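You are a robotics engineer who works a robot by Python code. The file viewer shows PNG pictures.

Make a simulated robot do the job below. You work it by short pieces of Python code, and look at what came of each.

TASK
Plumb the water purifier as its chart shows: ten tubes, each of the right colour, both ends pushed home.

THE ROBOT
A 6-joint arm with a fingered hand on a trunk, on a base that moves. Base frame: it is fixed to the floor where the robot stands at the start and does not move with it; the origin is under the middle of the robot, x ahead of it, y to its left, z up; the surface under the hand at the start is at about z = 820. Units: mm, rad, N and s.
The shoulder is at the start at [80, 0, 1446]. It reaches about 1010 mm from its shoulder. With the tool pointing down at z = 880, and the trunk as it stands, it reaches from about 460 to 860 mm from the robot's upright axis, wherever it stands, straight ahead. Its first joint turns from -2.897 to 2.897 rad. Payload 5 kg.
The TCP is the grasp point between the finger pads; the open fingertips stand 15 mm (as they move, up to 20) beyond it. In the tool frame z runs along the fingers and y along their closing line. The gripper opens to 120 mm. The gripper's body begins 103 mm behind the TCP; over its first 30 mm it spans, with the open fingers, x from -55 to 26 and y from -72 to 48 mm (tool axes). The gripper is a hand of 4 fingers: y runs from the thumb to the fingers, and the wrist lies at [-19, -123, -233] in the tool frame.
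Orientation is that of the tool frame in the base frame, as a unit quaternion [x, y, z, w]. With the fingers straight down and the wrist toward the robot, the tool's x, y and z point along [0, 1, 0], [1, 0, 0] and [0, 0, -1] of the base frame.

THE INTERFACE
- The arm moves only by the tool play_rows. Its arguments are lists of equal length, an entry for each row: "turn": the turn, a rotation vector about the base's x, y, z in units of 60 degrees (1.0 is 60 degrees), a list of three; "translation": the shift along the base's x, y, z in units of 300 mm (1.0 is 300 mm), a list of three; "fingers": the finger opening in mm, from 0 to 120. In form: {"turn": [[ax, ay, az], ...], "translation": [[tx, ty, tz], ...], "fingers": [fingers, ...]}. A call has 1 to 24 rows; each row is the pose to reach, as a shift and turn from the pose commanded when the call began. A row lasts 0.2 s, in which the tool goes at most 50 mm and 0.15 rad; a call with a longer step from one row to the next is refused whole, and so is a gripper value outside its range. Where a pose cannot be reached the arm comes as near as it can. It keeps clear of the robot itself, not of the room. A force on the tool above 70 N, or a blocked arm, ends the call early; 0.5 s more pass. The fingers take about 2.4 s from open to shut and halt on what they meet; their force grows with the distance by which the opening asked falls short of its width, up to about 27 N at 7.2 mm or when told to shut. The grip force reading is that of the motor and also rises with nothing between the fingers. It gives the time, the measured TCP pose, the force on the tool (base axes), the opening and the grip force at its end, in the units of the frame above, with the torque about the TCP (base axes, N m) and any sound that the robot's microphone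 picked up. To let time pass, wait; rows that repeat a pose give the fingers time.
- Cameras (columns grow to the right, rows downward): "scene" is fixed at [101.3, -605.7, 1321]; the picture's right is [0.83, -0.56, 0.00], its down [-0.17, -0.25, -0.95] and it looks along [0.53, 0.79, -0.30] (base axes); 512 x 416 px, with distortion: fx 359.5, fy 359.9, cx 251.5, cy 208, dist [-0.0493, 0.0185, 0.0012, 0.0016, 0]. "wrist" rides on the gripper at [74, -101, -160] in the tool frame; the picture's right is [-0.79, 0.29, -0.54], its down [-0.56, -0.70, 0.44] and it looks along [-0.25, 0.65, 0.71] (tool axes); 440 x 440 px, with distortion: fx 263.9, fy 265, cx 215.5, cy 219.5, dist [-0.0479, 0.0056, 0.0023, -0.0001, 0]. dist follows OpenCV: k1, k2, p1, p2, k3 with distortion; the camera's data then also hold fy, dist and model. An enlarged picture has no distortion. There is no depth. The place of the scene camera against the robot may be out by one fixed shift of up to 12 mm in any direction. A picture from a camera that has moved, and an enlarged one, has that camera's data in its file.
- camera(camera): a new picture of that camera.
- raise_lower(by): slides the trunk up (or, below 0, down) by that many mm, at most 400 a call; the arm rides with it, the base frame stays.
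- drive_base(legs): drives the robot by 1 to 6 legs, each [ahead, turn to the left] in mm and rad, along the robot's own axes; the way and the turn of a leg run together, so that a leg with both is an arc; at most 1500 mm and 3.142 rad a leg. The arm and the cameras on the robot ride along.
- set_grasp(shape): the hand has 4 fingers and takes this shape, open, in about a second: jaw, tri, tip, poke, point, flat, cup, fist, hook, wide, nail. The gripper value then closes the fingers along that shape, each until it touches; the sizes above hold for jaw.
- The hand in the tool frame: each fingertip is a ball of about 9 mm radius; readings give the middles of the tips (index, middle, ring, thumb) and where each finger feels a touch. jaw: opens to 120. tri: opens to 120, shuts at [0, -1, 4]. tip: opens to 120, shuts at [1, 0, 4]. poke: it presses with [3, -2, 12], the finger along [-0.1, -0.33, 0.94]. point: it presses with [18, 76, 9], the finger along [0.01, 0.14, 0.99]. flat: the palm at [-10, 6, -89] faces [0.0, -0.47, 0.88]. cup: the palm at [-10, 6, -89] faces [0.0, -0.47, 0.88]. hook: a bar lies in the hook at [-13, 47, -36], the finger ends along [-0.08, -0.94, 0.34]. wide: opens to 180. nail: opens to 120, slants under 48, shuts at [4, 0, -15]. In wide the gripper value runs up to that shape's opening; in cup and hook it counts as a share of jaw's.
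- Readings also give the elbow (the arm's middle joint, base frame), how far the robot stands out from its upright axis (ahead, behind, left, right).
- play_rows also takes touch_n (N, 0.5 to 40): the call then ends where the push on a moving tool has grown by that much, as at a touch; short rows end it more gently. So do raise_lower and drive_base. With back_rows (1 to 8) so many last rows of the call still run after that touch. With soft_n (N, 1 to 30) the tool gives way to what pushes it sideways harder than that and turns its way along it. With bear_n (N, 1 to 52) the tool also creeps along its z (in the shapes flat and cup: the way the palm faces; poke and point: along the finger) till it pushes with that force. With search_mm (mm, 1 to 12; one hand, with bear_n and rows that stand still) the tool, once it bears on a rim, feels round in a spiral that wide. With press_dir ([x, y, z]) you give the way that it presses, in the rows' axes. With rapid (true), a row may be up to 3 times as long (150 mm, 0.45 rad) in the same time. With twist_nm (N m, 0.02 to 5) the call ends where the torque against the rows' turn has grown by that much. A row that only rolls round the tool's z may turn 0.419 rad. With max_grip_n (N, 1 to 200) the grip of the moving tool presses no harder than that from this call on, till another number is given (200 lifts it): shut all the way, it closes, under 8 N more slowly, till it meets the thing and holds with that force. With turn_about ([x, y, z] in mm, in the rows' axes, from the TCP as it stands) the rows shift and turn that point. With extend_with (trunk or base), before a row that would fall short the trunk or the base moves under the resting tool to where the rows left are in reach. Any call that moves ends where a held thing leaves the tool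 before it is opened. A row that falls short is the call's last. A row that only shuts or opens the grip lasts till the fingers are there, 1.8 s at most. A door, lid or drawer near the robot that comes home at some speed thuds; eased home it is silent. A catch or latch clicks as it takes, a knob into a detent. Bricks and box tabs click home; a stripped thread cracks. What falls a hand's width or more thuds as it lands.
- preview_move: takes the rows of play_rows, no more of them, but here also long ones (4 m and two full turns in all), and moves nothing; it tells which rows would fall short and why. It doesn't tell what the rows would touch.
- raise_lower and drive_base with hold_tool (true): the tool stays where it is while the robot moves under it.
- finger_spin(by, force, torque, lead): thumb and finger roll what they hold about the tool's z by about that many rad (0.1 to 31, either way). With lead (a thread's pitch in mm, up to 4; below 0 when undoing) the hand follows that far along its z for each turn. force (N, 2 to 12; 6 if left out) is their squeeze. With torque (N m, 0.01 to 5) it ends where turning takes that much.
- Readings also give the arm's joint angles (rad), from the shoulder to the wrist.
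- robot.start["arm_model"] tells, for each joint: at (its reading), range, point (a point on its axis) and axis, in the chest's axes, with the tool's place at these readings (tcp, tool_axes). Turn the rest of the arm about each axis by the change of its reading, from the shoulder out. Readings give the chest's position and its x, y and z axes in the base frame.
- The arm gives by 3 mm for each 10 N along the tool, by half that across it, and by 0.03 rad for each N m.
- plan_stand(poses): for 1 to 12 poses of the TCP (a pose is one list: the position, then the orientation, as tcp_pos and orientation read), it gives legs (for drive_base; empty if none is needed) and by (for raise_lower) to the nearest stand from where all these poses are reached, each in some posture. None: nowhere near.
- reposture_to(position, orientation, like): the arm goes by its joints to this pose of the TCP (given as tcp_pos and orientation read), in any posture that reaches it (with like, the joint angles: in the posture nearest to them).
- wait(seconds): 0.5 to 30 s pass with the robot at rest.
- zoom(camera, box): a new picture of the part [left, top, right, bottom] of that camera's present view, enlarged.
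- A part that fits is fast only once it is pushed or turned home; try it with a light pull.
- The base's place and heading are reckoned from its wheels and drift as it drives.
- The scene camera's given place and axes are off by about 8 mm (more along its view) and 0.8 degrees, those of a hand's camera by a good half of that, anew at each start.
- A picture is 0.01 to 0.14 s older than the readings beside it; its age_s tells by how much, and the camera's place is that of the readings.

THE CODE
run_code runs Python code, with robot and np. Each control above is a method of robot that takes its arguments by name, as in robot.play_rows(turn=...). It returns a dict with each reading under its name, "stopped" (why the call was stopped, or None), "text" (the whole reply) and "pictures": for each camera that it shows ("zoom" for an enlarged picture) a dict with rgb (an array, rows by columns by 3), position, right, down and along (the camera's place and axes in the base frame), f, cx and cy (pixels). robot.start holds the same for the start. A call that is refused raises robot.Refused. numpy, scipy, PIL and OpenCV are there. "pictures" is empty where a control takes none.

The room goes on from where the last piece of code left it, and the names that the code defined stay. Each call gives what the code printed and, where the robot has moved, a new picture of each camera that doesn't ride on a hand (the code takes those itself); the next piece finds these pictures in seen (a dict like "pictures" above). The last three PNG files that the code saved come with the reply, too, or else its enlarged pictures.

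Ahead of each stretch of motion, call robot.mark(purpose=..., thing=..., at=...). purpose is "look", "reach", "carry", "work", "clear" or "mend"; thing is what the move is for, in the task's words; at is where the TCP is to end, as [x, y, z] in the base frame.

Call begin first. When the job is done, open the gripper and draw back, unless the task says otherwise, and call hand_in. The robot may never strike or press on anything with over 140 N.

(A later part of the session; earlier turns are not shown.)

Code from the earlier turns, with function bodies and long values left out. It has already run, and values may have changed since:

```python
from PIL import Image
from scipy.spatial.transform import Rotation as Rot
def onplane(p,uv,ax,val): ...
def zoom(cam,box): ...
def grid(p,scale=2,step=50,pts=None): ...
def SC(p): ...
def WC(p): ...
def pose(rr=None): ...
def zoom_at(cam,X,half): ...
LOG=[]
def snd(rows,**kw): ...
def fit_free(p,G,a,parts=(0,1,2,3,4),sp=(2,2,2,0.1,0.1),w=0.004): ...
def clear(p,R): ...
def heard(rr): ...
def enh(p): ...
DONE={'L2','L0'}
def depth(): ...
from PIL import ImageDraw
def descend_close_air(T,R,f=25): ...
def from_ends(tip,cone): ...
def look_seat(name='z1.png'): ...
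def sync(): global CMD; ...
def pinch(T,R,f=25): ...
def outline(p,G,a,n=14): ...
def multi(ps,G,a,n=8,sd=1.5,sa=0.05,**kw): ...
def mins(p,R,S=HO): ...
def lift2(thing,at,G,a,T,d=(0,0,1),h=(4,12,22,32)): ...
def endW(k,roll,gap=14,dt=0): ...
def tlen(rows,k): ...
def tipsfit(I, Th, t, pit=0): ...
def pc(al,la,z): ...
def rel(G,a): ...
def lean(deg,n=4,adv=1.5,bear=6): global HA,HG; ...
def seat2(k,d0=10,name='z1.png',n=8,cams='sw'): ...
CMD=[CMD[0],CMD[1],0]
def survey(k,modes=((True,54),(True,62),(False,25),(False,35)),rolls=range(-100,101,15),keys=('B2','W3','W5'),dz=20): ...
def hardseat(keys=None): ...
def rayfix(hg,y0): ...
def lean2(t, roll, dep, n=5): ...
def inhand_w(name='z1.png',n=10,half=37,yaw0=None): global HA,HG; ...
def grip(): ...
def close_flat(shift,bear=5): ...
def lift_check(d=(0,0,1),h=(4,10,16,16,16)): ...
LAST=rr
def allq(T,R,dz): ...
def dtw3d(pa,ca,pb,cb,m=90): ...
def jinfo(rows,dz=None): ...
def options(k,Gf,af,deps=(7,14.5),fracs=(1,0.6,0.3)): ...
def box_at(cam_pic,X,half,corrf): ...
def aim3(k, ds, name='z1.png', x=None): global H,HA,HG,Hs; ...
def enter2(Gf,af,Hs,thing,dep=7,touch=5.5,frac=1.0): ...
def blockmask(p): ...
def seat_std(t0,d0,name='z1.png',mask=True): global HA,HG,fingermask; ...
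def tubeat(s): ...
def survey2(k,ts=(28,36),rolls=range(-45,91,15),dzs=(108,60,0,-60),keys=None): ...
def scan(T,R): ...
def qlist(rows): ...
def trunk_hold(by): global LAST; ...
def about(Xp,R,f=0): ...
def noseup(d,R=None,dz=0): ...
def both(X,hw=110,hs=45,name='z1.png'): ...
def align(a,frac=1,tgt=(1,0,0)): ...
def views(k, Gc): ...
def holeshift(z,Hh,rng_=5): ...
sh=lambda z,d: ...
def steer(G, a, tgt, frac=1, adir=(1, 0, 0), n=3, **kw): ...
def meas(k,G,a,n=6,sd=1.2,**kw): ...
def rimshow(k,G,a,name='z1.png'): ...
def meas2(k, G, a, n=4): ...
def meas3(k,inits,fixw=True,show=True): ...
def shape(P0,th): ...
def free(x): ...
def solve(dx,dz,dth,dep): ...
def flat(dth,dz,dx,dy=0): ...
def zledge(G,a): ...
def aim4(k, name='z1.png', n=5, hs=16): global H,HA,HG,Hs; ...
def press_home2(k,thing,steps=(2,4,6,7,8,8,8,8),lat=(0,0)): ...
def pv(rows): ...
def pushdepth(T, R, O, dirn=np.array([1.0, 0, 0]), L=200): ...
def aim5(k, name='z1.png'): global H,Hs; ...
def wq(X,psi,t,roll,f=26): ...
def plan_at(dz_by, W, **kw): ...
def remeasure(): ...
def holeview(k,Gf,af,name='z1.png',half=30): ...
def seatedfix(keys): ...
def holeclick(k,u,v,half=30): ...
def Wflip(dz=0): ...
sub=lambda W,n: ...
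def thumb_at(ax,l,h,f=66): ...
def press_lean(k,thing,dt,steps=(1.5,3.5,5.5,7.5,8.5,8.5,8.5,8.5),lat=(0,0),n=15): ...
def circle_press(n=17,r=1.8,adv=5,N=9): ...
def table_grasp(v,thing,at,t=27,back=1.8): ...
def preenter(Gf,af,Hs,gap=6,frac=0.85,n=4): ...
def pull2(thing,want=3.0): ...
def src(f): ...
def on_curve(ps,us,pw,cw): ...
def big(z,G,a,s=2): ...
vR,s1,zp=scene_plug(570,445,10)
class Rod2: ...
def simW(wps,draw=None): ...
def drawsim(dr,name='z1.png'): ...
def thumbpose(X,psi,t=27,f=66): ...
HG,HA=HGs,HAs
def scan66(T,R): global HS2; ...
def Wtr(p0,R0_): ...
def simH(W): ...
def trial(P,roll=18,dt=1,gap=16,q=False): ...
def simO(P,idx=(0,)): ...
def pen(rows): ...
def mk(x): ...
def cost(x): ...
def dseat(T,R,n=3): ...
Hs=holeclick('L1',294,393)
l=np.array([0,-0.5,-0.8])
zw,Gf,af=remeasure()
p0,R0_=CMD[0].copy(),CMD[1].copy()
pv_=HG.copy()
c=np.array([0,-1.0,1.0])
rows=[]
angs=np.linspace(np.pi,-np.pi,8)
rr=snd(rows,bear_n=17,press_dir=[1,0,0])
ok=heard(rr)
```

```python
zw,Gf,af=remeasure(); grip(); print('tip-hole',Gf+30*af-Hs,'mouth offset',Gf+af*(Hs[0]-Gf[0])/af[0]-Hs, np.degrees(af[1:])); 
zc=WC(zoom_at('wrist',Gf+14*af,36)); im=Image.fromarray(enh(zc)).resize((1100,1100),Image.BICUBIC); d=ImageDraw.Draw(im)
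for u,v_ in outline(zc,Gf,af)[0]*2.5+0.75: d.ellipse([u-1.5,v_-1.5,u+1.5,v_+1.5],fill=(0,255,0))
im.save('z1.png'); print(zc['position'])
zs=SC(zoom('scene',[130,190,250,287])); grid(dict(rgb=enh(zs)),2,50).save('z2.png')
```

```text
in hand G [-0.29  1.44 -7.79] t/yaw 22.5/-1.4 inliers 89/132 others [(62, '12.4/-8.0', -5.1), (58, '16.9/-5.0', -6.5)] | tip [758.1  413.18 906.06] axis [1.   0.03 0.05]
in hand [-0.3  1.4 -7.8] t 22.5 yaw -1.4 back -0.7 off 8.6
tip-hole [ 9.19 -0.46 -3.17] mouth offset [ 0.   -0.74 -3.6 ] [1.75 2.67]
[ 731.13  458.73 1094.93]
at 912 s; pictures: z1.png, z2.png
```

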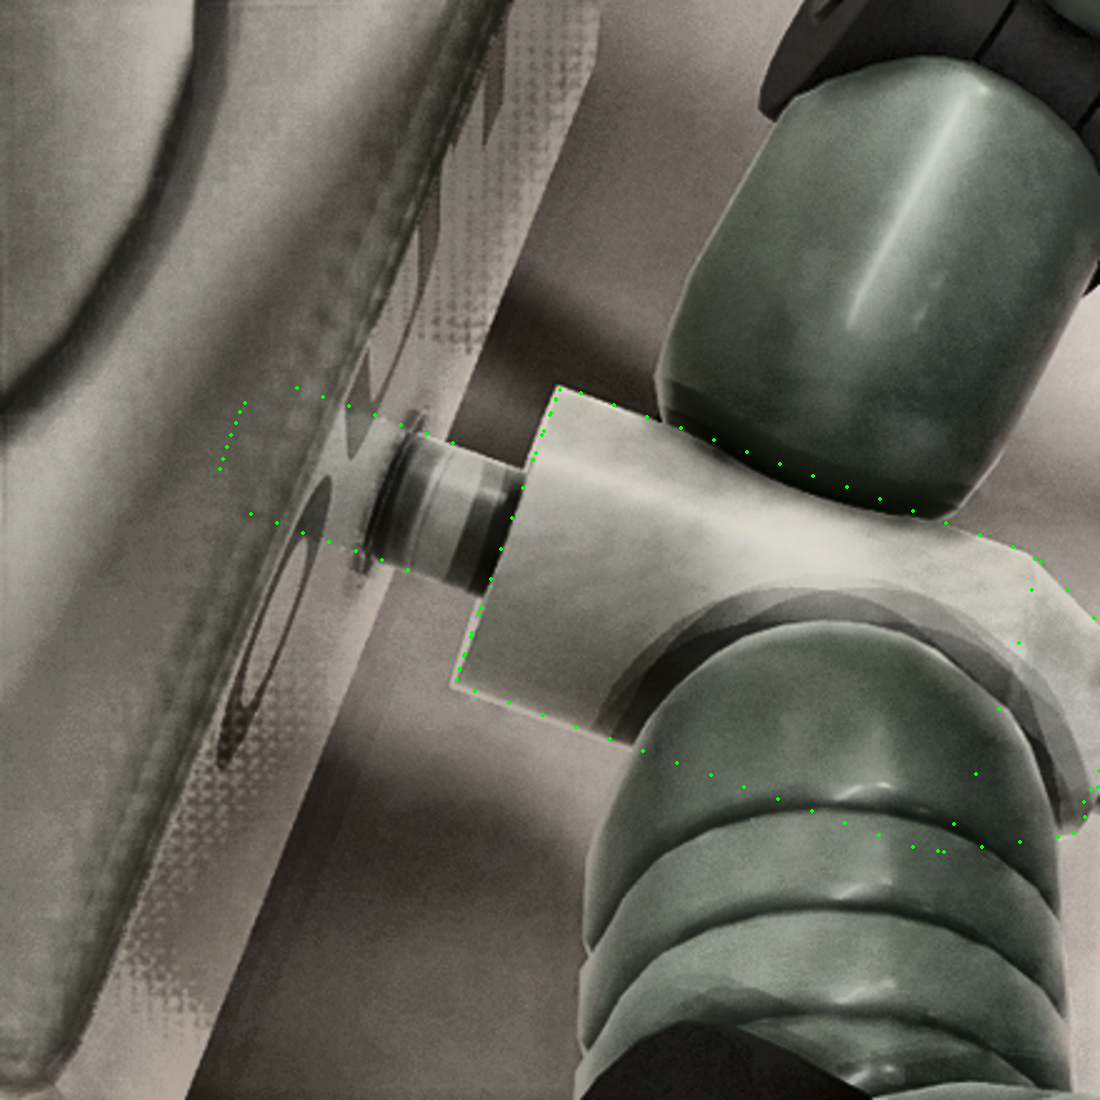

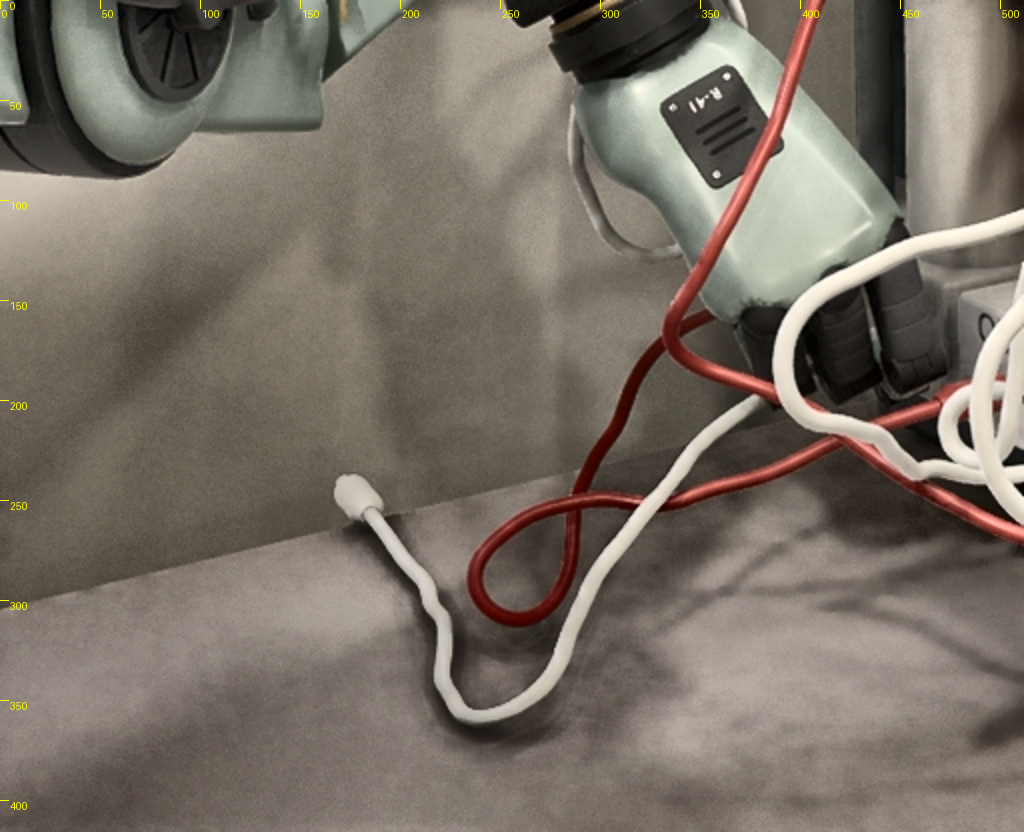

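```python
sync(); p0,R0_=CMD[0].copy(),CMD[1].copy(); pv_=HG.copy(); c=np.array([0,-1.9,1.4]); rows=[]
angs=np.linspace(np.pi*0.75,-np.pi*1.25,9)
for i,t in enumerate(list(angs)+[None]*2):
    u=min(1,(i+1)/3); R=Rot.from_rotvec([np.radians(-0.8*u),0,0]).as_matrix()@R0_@Rot.from_rotvec([0,np.radians(0.6*u),0]).as_matrix(); o=c+(1.9*np.array([0,np.cos(t),np.sin(t)]) if t is not None else 0)
    rows.append((p0+(R0_-R)@pv_+o+[2*min(1,(i+1)/5),0,0],R,0))
print([round(float(clear(p+[5,0,0],R)[1]),1) for p,R,f in rows],[dseat(p+[3,0,0],R,2) for p,R,f in rows])
rr=snd(rows,bear_n=15,press_dir=[1,0,0]); print('depth %.1f'%depth()); ok=heard(rr); print(ok,clear(*pose()),dseat(*pose())); look_seat()
Image.fromarray(enh(zoom_at('scene',np.array([720,460,1100.]),20))).resize((1024,832),Image.BICUBIC).save('z2.png')
```

```text
[1.9, 2.2, 2.4, 2.0, 1.6, 1.6, 1.6, 1.6, 1.6, 1.6, 1.6] [[(3, 2.6), (18, 8.5)], [(3, 3.8), (18, 6.5)], [(3, 4.0), (18, 4.1)], [(3, 2.9), (18, 3.0)], [(3, 1.4), (18, 3.0)], [(3, 0.4), (18, 4.0)], [(3, 0.4), (18, 5.5)], [(3, 1.4), (18, 6.5)], [(3, 2.9), (18, 6.5)], [(3, 2.1), (18, 4.7)], [(3, 2.1), (18, 4.7)]]
t 914.0 {'stopped': None, 'tcp_pos': [731.6, 414.0, 898.5], 'wrist_force': [-15.4, 1.5, -1.1], 'ft_torque': [-0.02, -0.14, -0.06], 'finger_gap': 3.3, 'grasp_force': 27.7} tips [6.5, 11.3, -13.1] [0.2, -14.3, -17.0]
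   touch: [[5.7, 7.0, -8.2], -, -, [2.4, -8.2, -9.8]] | joints allow a turn about the tool's z of: [0.175, -4.189]
depth 9.1
False (np.float64(75.18625020492539), np.float64(9.418532999424656), np.float64(102.3984029813148)) [(3, 2.7), (18, 3.7), (2, 15.7)]
at 914 s; pictures: scene, z1.png, z2.png
```

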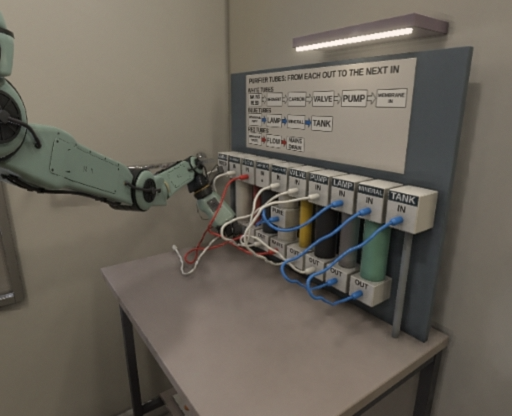

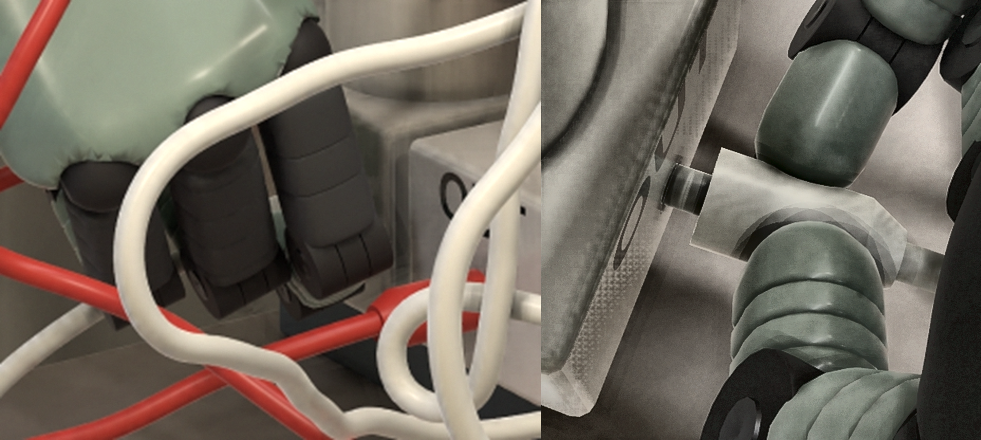

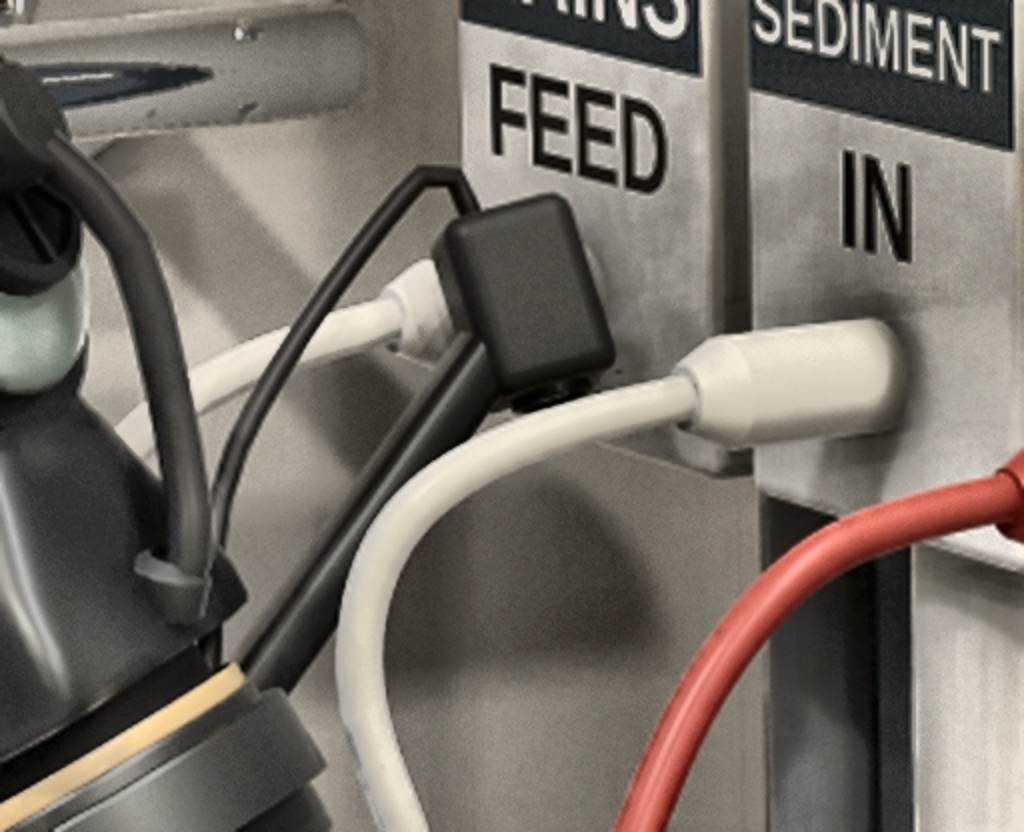

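```python
L_=[l[0] for l in LOG]
for i,r in enumerate(L_):
    if 'wrist_force' in r and (r['wrist_force'][0]<-9 or 'snap' in r.get('text','')):
        print(r['time'],np.round(r['tcp_pos']),r['wrist_force'],r['ft_torque'],'gap',r['finger_gap'],'SNAP' if 'snap' in r['text'] else '',[t for t in r.get('touch',[]) if t])
zw,Gf,af=remeasure(); grip(); print('tip-hole',Gf+30*af-Hs, np.degrees(af[1:])); 
zc=WC(zoom_at('wrist',Gf+12*af,36)); im=Image.fromarray(enh(zc)).resize((1100,1100),Image.BICUBIC); d=ImageDraw.Draw(im)
for u,v_ in outline(zc,Gf,af)[0]*2.5+0.75: d.ellipse([u-1.5,v_-1.5,u+1.5,v_+1.5],fill=(0,255,0))
im.save('z1.png')
```

```text
56.8 [728. 341. 896.] [-15.4, 0.8, 0.8] [-0.05, -0.11, -0.08] gap 6.8  [[5.8, 4.9, -11.6], [5.3, -8.6, -12.8]]
58.2 [734. 340. 897.] [-22.6, 0.4, 2.5] [0.02, -0.13, -0.18] gap 6.7  [[3.4, 5.4, -10.9], [-0.3, -7.9, -13.6]]
58.9 [734. 340. 897.] [-16.8, 0.3, 0.8] [0.0, -0.11, -0.15] gap 6.8  [[4.0, 5.4, -11.2], [-0.5, -8.4, -13.1]]
59.6 [734. 340. 897.] [-16.0, -0.7, 1.1] [-0.02, -0.1, -0.14] gap 6.8  [[3.8, 4.7, -10.9], [0.4, -8.1, -13.0]]
60.3 [734. 340. 897.] [-11.6, -0.7, 1.3] [-0.02, -0.04, -0.11] gap 6.9  [[4.8, 5.6, -11.2], [0.4, -7.7, -12.5]]
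64.3 [734. 340. 898.] [-11.2, -1.9, 1.2] [0.03, -0.06, -0.12] gap 6.3  [[3.6, 5.5, -11.4], [0.4, -8.9, -13.2]]
77.2 [727. 342. 897.] [-15.7, -0.1, 2.2] [0.01, -0.18, -0.12] gap 6.2 SNAP [[5.3, 5.3, -14.0], [2.5, -9.4, -14.0]]
78.6 [730. 342. 897.] [-28.6, -1.0, 2.9] [0.02, -0.3, -0.23] gap 7.1  [[5.1, 4.6, -13.4], [0.0, -9.5, -16.1]]
97.4 [736. 497. 906.] [-16.6, -4.6, 5.6] [-0.04, -0.13, -0.14] gap 2.2 SNAP [[0.9, 3.4, -8.6], [5.3, -9.2, -8.4]]
129.0 [ 731.  497. 1104.] [-16.4, -2.4, -1.4] [0.0, 0.01, -0.15] gap 3.1  [[0.3, 5.1, -7.6], [-1.0, -7.7, -10.1]]
131.4 [ 735.  497. 1106.] [-11.6, -1.1, 0.8] [0.02, -0.09, -0.09] gap 2.0 SNAP [[0.3, 5.0, -7.5], [0.3, -7.3, -8.4]]
173.0 [734. 267. 906.] [-8.3, 0.3, 0.1] [-0.01, -0.07, -0.07] gap 5.1 SNAP [[3.4, 4.8, -9.7], [3.0, -8.2, -10.0]]
175.0 [736. 267. 905.] [-10.8, -0.3, 2.0] [-0.02, -0.08, -0.1] gap 4.6  [[2.1, 5.1, -9.9], [2.0, -8.7, -10.0]]
202.1 [ 734.  116. 1103.] [-9.3, -0.9, -2.6] [0.02, -0.05, -0.08] gap 4.5 SNAP [[5.3, 5.5, -13.7], [2.6, -8.5, -15.2]]
202.9 [ 734.  118. 1104.] [-9.2, -0.3, -1.7] [0.03, -0.02, -0.15] gap 4.5  [[4.6, 6.5, -13.8], [2.8, -8.4, -15.2]]
231.1 [ 732.  198. 1010.] [-13.4, 1.0, 0.9] [-0.01, 0.03, -0.18] gap 6.9  [[4.5, 5.9, -15.5], [1.3, -7.7, -17.4]]
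233.7 [ 733.  198. 1010.] [-14.1, 0.4, 0.7] [-0.02, 0.01, -0.14] gap 7.0  [[3.8, 5.6, -15.6], [1.0, -8.1, -16.6]]
239.0 [ 736.  198. 1014.] [-9.3, 2.7, -4.8] [0.07, 0.06, -0.1] gap 6.8 SNAP [[4.6, 5.3, -14.6], [1.4, -8.0, -16.4]]
288.0 [ 748.  -51. 1104.] [-12.3, 2.0, -1.0] [0.0, -0.05, -0.02] gap 6.7  [[1.4, 5.0, -9.4], [0.4, -9.4, -9.3]]
290.6 [ 752.  -51. 1105.] [-14.7, 0.2, 1.7] [0.0, -0.05, 0.01] gap 7.9 SNAP [[1.2, 5.5, -9.5], [-44.3, 20.9, -34.7], [0.8, -9.8, -9.1]]
323.8 [742.  30. 909.] [-13.7, -1.1, 2.0] [0.01, -0.01, -0.03] gap 5.5  [[4.5, 4.6, -8.0], [4.0, -10.0, -7.8]]
326.2 [747.  28. 910.] [-14.9, -1.8, 3.3] [-0.04, 0.04, 0.0] gap 5.8 SNAP [[5.4, 5.9, -8.1], [5.8, -10.1, -8.4]]
378.7 [750.  29. 905.] [-13.7, 1.7, 3.4] [0.01, -0.01, 0.02] gap 8.6  [[2.2, 7.4, -9.0], [0.8, -7.5, -10.9]]
381.1 [747.  29. 905.] [-17.3, -0.1, 1.3] [-0.06, -0.02, 0.0] gap 9.4  [[2.8, 6.5, -9.2], [1.0, -7.9, -10.8]]
392.9 [747.  30. 905.] [-11.7, 2.2, 1.6] [-0.05, -0.05, 0.03] gap 7.7  [[0.1, 6.2, -8.2], [-0.7, -9.3, -10.9]]
466.3 [ 742.  180. 1108.] [-14.2, -0.3, 0.5] [0.01, -0.01, 0.01] gap 8.6  [[3.9, 6.8, -8.3], [3.9, -8.1, -8.1]]
468.7 [ 746.  181. 1110.] [-14.0, 2.1, 3.2] [0.03, -0.02, -0.06] gap 7.3  [[6.2, 7.3, -8.4], [5.3, -9.1, -6.1]]
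475.9 [ 748.  177. 1102.] [-15.3, -2.5, -0.1] [-0.02, -0.04, 0.07] gap 7.8 SNAP [[1.2, 5.1, -8.9], [0.4, -10.4, -11.0]]
497.5 [745. 186. 908.] [-13.2, 2.8, -0.5] [0.05, -0.25, 0.05] gap 4.8  [[1.9, 5.6, -7.0], [1.4, -9.8, -10.7]]
499.3 [748. 186. 909.] [-15.0, -0.8, -0.6] [0.05, -0.26, 0.01] gap 4.8 SNAP [[2.3, 6.2, -7.1], [0.8, -8.8, -10.0]]
643.1 [ 731.  340. 1096.] [-13.7, -0.8, -0.5] [-0.02, -0.15, -0.03] gap 3.9 SNAP [[4.5, 4.0, -14.1], [2.3, -10.8, -11.8]]
689.0 [ 737.  415. 1095.] [-13.3, -3.8, -0.5] [0.1, -0.19, -0.08] gap 7.9 SNAP [[3.4, 5.5, -15.2], [0.3, -8.8, -17.5]]
710.9 [734. 114. 906.] [-15.7, 0.8, -0.3] [0.09, -0.16, -0.17] gap 1.9  [[1.5, 4.1, -9.8], [1.4, -10.0, -10.0]]
713.3 [738. 114. 905.] [-17.8, -0.5, 2.4] [0.09, -0.19, -0.18] gap 1.9  [[2.1, 4.1, -9.7], [0.3, -10.3, -10.2]]
714.9 [739. 115. 905.] [-18.4, -0.7, 0.4] [0.11, -0.14, -0.23] gap 2.2 SNAP [[2.1, 4.4, -10.3], [-0.1, -9.6, -11.3]]
741.8 [ 736.   24. 1098.] [-11.5, 0.1, -0.9] [0.0, -0.16, -0.01] gap 5.4 SNAP [[3.8, 5.3, -12.4], [3.3, -8.7, -13.5]]
790.3 [736. -42. 901.] [-12.9, -0.8, 2.3] [-0.01, -0.16, -0.04] gap 6.8  [[2.3, 4.8, -10.3], [2.0, -8.6, -11.5]]
792.7 [744. -43. 902.] [-15.7, -0.3, 3.6] [-0.04, -0.07, -0.09] gap 6.6 SNAP [[1.3, 5.1, -8.8], [1.0, -9.3, -11.1]]
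815.3 [ 737. -129. 1098.] [-10.9, -1.5, -0.3] [0.0, -0.15, -0.04] gap 5.7  [[4.1, 4.8, -10.4], [1.4, -8.2, -10.8]]
816.9 [ 740. -129. 1098.] [-17.2, 0.0, -0.5] [0.03, -0.2, -0.05] gap 5.9 SNAP [[5.1, 5.4, -9.5], [2.0, -8.4, -11.1]]
843.6 [ 742. -118.  904.] [-10.8, 2.0, 0.3] [-0.03, -0.08, -0.11] gap 5.2 SNAP [[2.8, 4.7, -8.9], [4.5, -9.4, -9.8]]
865.8 [ 737. -208. 1101.] [-13.3, 1.7, 0.7] [0.0, -0.14, 0.02] gap 3.7  [[2.4, 5.3, -9.1], [1.6, -8.6, -8.3]]
867.2 [ 742. -206. 1102.] [-15.3, 2.0, 1.2] [-0.01, -0.17, -0.03] gap 3.7 SNAP [[2.7, 4.8, -8.3], [0.7, -8.6, -9.0]]
906.3 [727. 415. 898.] [-17.0, -2.8, -1.1] [0.02, -0.18, -0.11] gap 3.9  [[4.9, 6.5, -9.1], [3.2, -7.8, -10.5]]
908.7 [730. 413. 899.] [-16.7, -2.2, 1.5] [0.01, -0.22, -0.1] gap 3.6  [[5.5, 5.4, -9.3], [2.2, -7.9, -10.1]]
914.0 [732. 414. 898.] [-15.4, 1.5, -1.1] [-0.02, -0.14, -0.06] gap 3.3  [[5.7, 7.0, -8.2], [2.4, -8.2, -9.8]]
in hand G [-0.13  0.84 -7.96] t/yaw 23.2/-2.3 inliers 101/134 others [(68, '19.0/-5.0', -6.7), (50, '11.5/-9.9', -4.2)] | tip [758.32 412.82 907.28] axis [1.   0.05 0.05]
in hand [-0.1  0.8 -8. ] t 23.2 yaw -2.3 back -0.5 off 8.4
tip-hole [ 9.42 -0.82 -1.95] [2.97 2.9 ]
at 914 s; pictures: z1.png
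```

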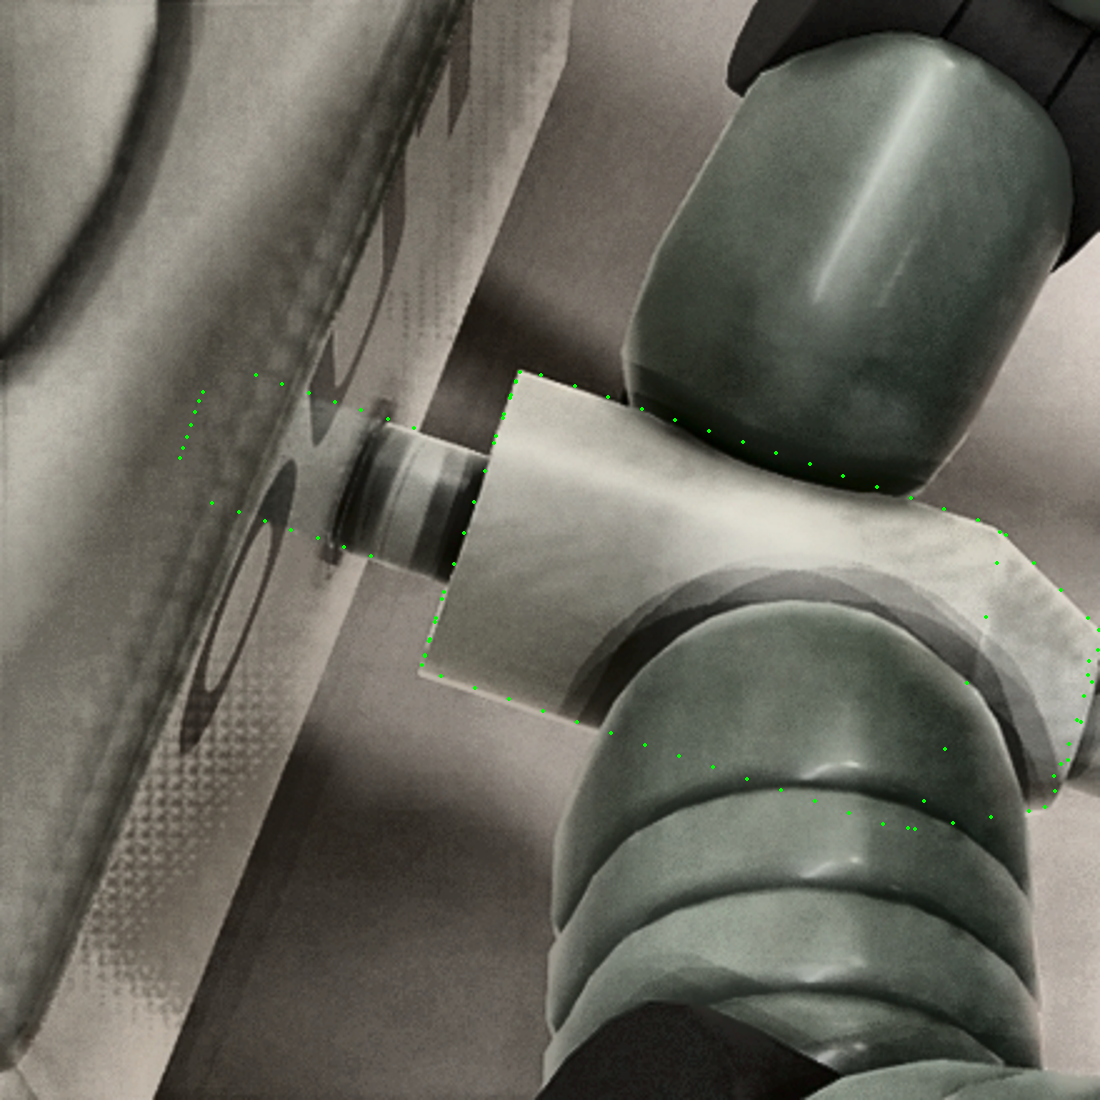

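```python
sync(); p0,R0_=CMD[0].copy(),CMD[1].copy(); pv_=HG.copy(); rows=[]
for i,(dx,oy,oz) in enumerate(((1,0.5,0.3),(2.2,1.2,0.9),(3.4,1.8,0.3),(4.5,1.2,-0.5),(5,0.6,0.2),(5,1.1,0.4),(5,1.1,0.3),(5,1.1,0.3))):
    u=min(1,(i+1)/3); R=Rot.from_rotvec([np.radians(0.5*u),0,np.radians(-2.0*u)]).as_matrix()@R0_@Rot.from_rotvec([0,np.radians(1.2*u),0]).as_matrix()
    rows.append((p0+(R0_-R)@pv_+[dx,oy,oz],R,0))
print([round(float(clear(p+[2,0,0],R)[1]),1) for p,R,f in rows],dseat(rows[-1][0]+[2,0,0],rows[-1][1],2),pv(rows+[(rows[-1][0]+[8,0,0],rows[-1][1],0)]))
assert min(x[1] for x in dseat(rows[-1][0]+[2,0,0],rows[-1][1],2))>0
rr=snd(rows,bear_n=21,press_dir=[1,0,0]); print('depth %.1f'%depth()); ok=heard(rr); print(ok,clear(*pose()),dseat(*pose())); look_seat()
Image.fromarray(enh(zoom_at('scene',np.array([720,460,1100.]),20))).resize((1024,832),Image.BICUBIC).save('z2.png')
```

```text
[6.7, 6.2, 5.2, 4.2, 3.9, 3.8, 3.8, 3.8] [(3, 1.9), (18, 5.0)] every row is in reach
t 916.0 {'stopped': None, 'tcp_pos': [732.8, 413.3, 899.3], 'wrist_force': [-21.5, -1.7, -1.3], 'ft_torque': [0.0, -0.2, -0.15], 'finger_gap': 3.6, 'grasp_force': 27.2} tips [6.5, 11.3, -13.1] [-2.4, -14.5, -16.5]
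   touch: [[3.8, 6.4, -7.2], -, -, [0.2, -7.8, -11.4]] | joints allow a turn about the tool's z of: [0.175, -4.189]
depth 10.1
False (np.float64(74.99745934410555), np.float64(8.55885985857958), np.float64(100.0080747776451)) [(3, 3.6), (18, 6.6), (2, 15.3)]
at 916 s; pictures: scene, z1.png, z2.png
```

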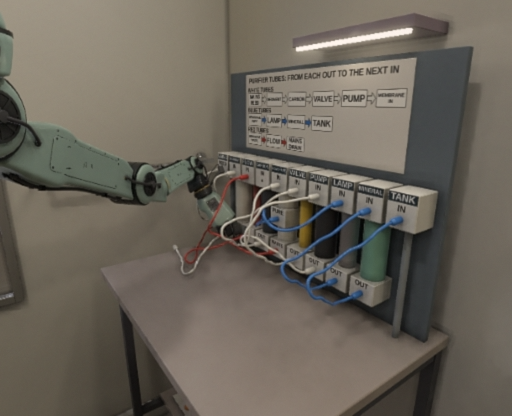

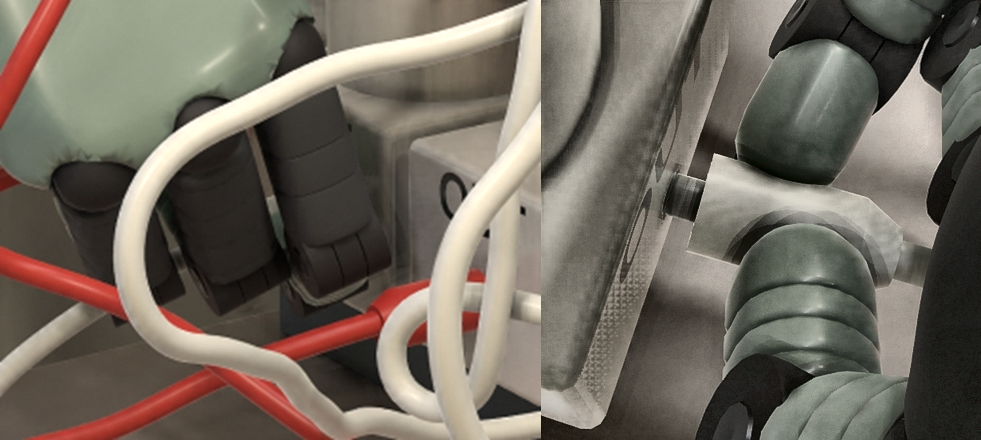

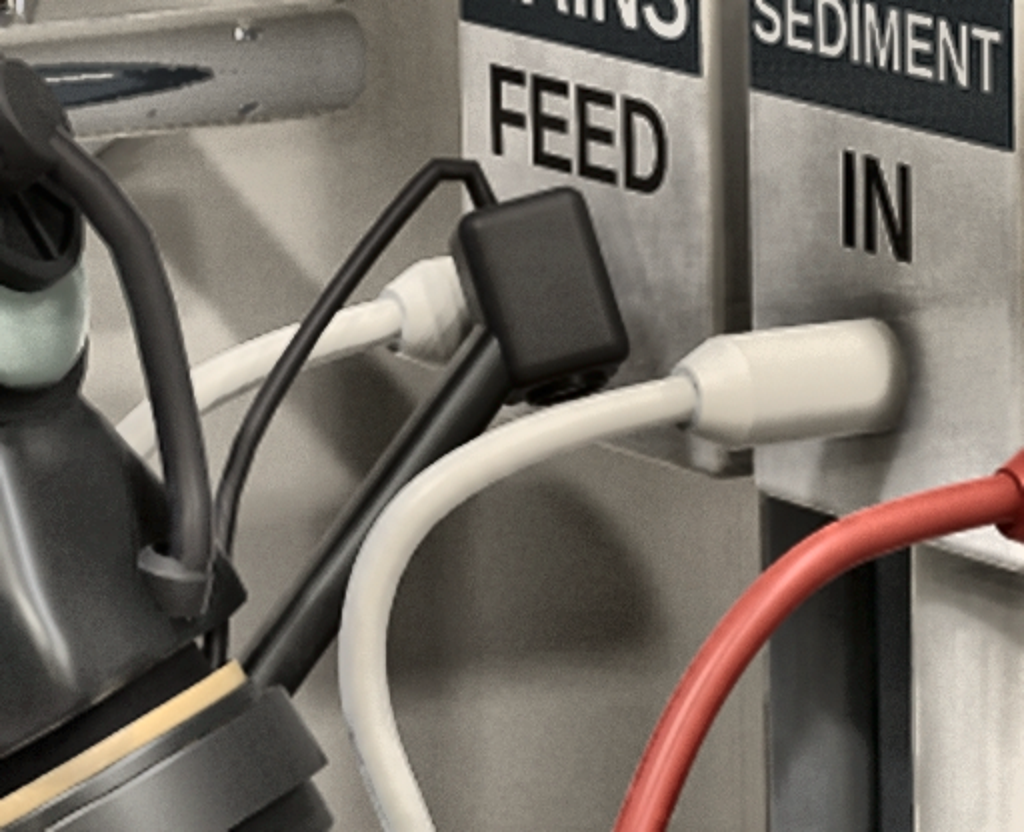

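```python
def bore_moment(r=None):
    r=r or LAST; F=np.array(r['wrist_force']); M=Hs+[4,0,0]; return (np.array(r['ft_torque'])+np.cross(np.array(r['tcp_pos'])-M,F)/1000).round(3)
print(bore_moment())
sync(); p0,R0_=CMD[0].copy(),CMD[1].copy(); pv_=HG.copy(); rows=[]
for i,(dx,oy,oz) in enumerate(((0.7,1.0,0.3),(1.4,2.0,0.8),(2,3.0,1.4),(2.5,3.7,0.8),(3,3.7,0),(3,3.0,0.5),(3,3.0,0.5))):
    u=min(1,(i+1)/3); R=Rot.from_rotvec([np.radians(0.6*u),0,0]).as_matrix()@R0_
    rows.append((p0+(R0_-R)@pv_+[dx,oy,oz],R,0))
print([round(float(clear(p+[2,0,0],R)[1]),1) for p,R,f in rows],[dseat(p+[2,0,0],R,1) for p,R,f in rows])
rr=snd(rows,bear_n=21,press_dir=[1,0,0]); print('depth %.1f'%depth(),bore_moment()); ok=heard(rr); print(ok,clear(*pose()),dseat(*pose())); look_seat()
```

```text
[-0.02 -0.01 -0.12]
[4.8, 4.1, 3.5, 3.0, 2.5, 2.5, 2.5] [[(3, 3.1)], [(3, 3.5)], [(3, 4.1)], [(3, 3.9)], [(3, 3.1)], [(3, 3.1)], [(3, 3.1)]]
t 917.8 {'stopped': None, 'tcp_pos': [737.5, 414.4, 899.6], 'wrist_force': [-19.5, -7.1, -1.1], 'ft_torque': [0.04, -0.18, -0.14], 'finger_gap': 3.9, 'grasp_force': 27.0} tips [5.5, 12.4, -12.8] [-1.2, -14.4, -17.2]
   touch: [[5.2, 6.2, -8.3], -, -, [-0.6, -7.7, -11.1]] | joints allow a turn about the tool's z of: [0.0, -4.189] | heard: snap
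depth 14.9 [-0.03 -0.01 -0.02]
True (np.float64(75.15517963428476), np.float64(3.4333883492686255), np.float64(100.31750466014665)) [(3, 1.8), (18, 7.1), (2, 16.2)]
at 919 s; pictures: scene, z1.png
```

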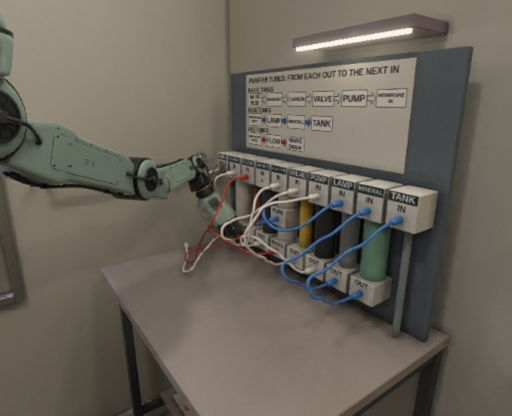

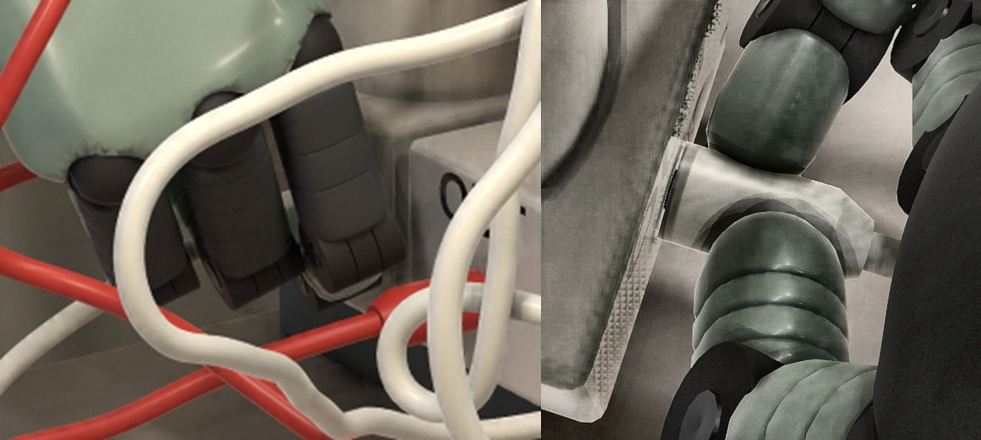

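```python
pull2('white plug in SEDIMENT OUT'); DONE.add('L1'); print(LAST['wrist_force'],LAST['finger_gap'],LAST['grasp_force'])
zc=WC(zoom_at('wrist',Hs-[8,0,0],36)); Image.fromarray(enh(zc)).resize((880,880),Image.BICUBIC).save('z1.png')
zs=SC(zoom('scene',[130,190,250,287])); grid(dict(rgb=enh(zs)),2,50).save('z2.png')
wr=WC(robot.camera(camera='wrist')['pictures']['wrist']); Image.fromarray(enh(wr)).resize((880,880),Image.BICUBIC).save('z3.png')
```

```text
pull 7.3 N, hand moved -1.7
[7.3, 1.3, 0.1] 2.2 27.4
at 921 s; pictures: scene, z1.png, z2.png, z3.png
```

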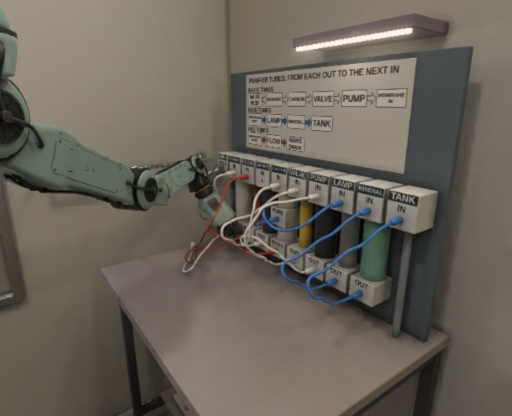

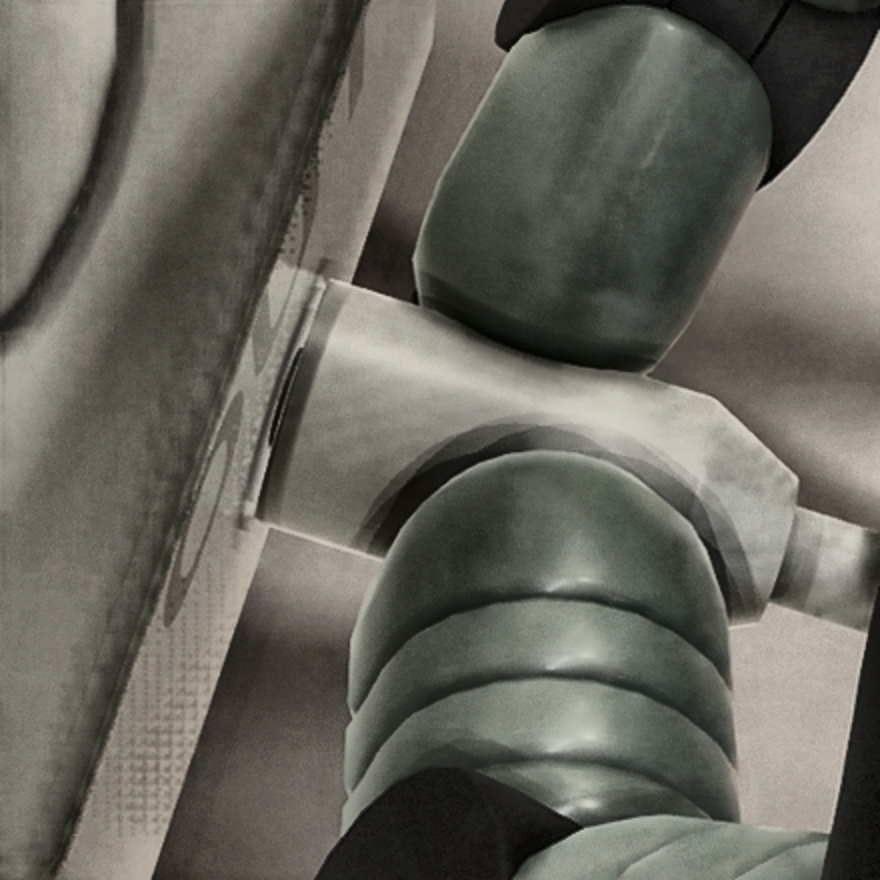

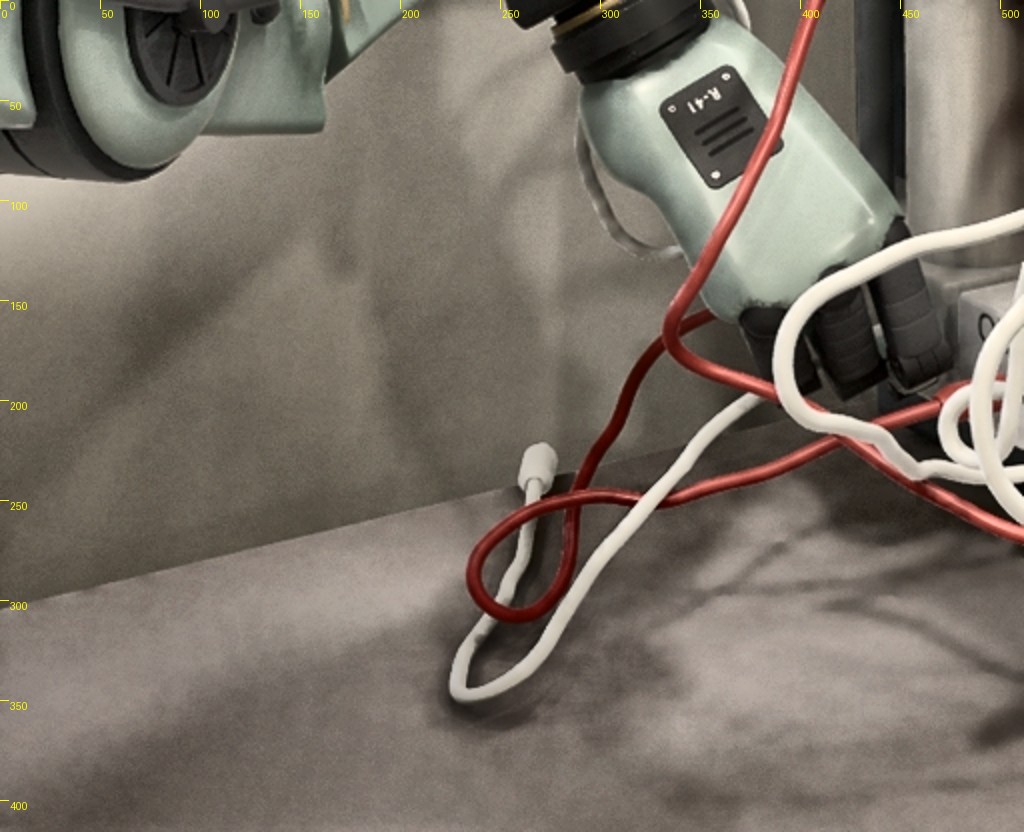

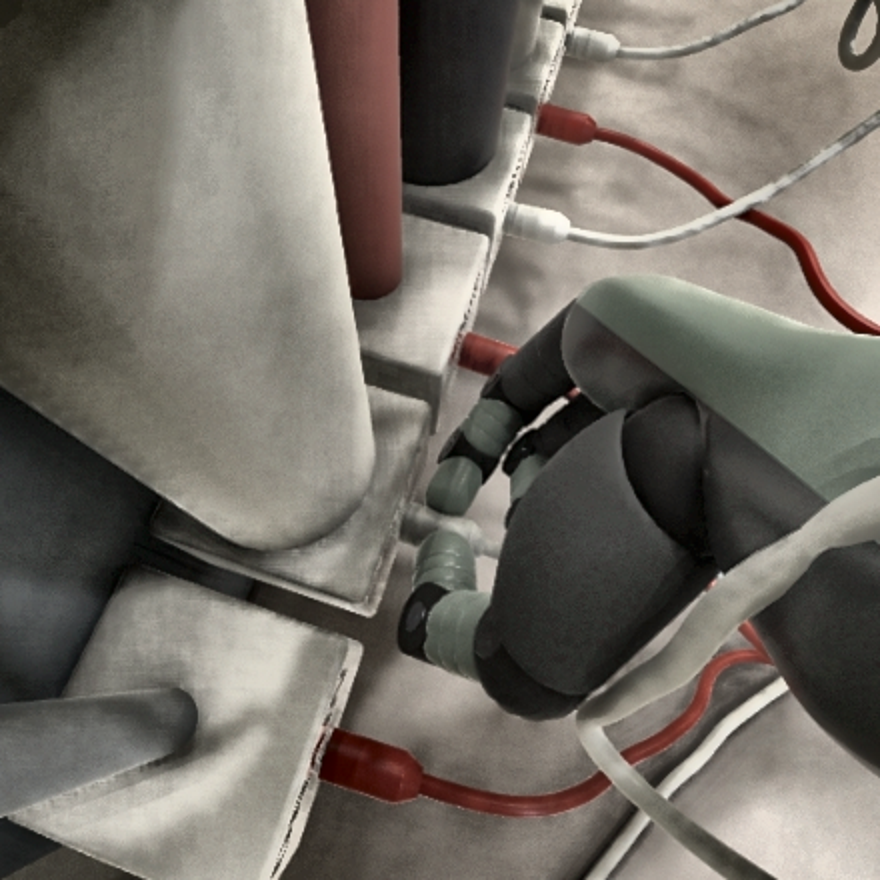

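```python
zs3=SC(zoom('scene',[130,190,250,287]))
print(np.abs(zs3['rgb'].astype(float)-zs['rgb']).mean())
print([onplane(zs,np.array(u)/2,z).round() for u,z in (((540,465),826),((530,490),823),((525,550),823),((500,610),823),((460,690),826),((460,690),835))])
wr2=WC(robot.camera(camera='wrist')['pictures']['wrist'])
print(on_curve(zs3,np.array([(525,550),(505,600),(480,640)])/2,wr2,np.array([(590,880),(650,815),(720,740),(790,685),(830,650)])/2))
zp=SC(zoom_at('scene',onplane(zs,np.array((540,465))/2,826),16)); Image.fromarray(np.hstack([enh(zs3),enh(zp)])).save('z1.png')
```

```text
0.8004353841145834
Traceback (most recent call last):
  File "code521", line 3, in <module>
    print([onplane(zs,np.array(u)/2,z).round() for u,z in (((540,465),826),((530,490),823),((525,550),823),((500,610),823),((460,690),826),((460,690),835))])
           ~~~~~~~^^^^^^^^^^^^^^^^^^^^
TypeError: onplane() missing 1 required positional argument: 'val'
at 921 s; pictures: 2756_zoom.png
```

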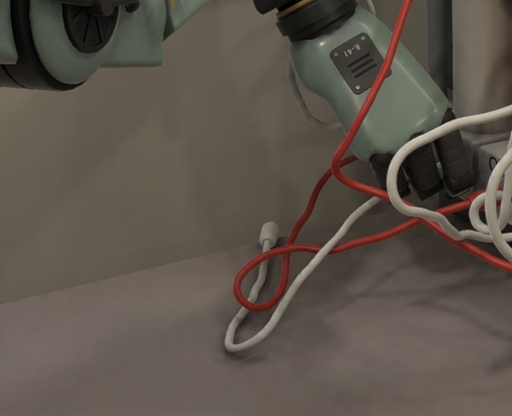

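```python
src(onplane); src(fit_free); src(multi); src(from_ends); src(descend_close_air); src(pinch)
print([onplane(zs3,np.array(u)/2,2,z).round() for u,z in (((540,465),826),((530,490),823),((525,550),823),((500,610),823),((460,690),826),((460,690),835))])
wr2=WC(robot.camera(camera='wrist')['pictures']['wrist'])
print(on_curve(zs3,np.array([(527,520),(525,550),(505,600),(480,640)])/2,wr2,np.array([(560,910),(590,880),(650,815),(720,740),(790,685),(830,650)])/2))
zp=SC(zoom_at('scene',onplane(zs3,np.array((540,465))/2,2,826),16)); Image.fromarray(enh(zp)).resize((1024,832),Image.BICUBIC).save('z1.png')
```

```text
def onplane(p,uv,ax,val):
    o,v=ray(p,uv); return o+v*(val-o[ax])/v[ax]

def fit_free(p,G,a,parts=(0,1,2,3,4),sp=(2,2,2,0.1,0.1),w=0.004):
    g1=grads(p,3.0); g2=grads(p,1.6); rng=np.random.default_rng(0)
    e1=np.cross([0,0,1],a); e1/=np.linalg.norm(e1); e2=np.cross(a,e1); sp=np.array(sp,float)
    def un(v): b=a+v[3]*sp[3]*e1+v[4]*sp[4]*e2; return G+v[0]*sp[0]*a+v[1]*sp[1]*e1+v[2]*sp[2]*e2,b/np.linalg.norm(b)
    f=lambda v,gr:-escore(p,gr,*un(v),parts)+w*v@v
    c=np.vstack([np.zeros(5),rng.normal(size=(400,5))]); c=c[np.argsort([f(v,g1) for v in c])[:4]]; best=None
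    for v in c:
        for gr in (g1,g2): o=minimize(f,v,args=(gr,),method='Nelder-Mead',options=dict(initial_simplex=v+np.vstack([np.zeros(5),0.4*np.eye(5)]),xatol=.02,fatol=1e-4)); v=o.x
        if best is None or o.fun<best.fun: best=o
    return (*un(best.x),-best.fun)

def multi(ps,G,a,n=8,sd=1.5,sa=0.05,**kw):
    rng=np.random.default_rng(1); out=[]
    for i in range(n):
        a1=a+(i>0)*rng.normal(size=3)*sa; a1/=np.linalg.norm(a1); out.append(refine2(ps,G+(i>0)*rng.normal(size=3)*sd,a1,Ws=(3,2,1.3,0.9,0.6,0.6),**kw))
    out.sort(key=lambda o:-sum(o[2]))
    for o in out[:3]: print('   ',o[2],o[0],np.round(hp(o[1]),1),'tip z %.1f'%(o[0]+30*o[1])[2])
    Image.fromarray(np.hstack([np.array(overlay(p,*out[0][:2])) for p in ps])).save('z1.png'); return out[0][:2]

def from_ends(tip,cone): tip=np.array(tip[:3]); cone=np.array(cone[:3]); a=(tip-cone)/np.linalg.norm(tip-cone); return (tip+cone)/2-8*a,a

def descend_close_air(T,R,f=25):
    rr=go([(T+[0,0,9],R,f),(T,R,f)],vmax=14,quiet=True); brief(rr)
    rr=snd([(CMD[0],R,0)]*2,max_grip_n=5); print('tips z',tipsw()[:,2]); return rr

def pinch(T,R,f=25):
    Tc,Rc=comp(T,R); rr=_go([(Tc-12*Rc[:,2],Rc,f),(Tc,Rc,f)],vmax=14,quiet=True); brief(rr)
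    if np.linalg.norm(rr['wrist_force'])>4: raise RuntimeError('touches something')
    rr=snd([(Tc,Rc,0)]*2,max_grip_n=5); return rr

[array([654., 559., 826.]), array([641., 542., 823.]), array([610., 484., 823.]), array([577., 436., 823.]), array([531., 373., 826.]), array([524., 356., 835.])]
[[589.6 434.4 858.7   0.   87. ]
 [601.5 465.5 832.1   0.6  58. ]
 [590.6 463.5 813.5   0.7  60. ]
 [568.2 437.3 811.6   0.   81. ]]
at 921 s; pictures: z1.png
```

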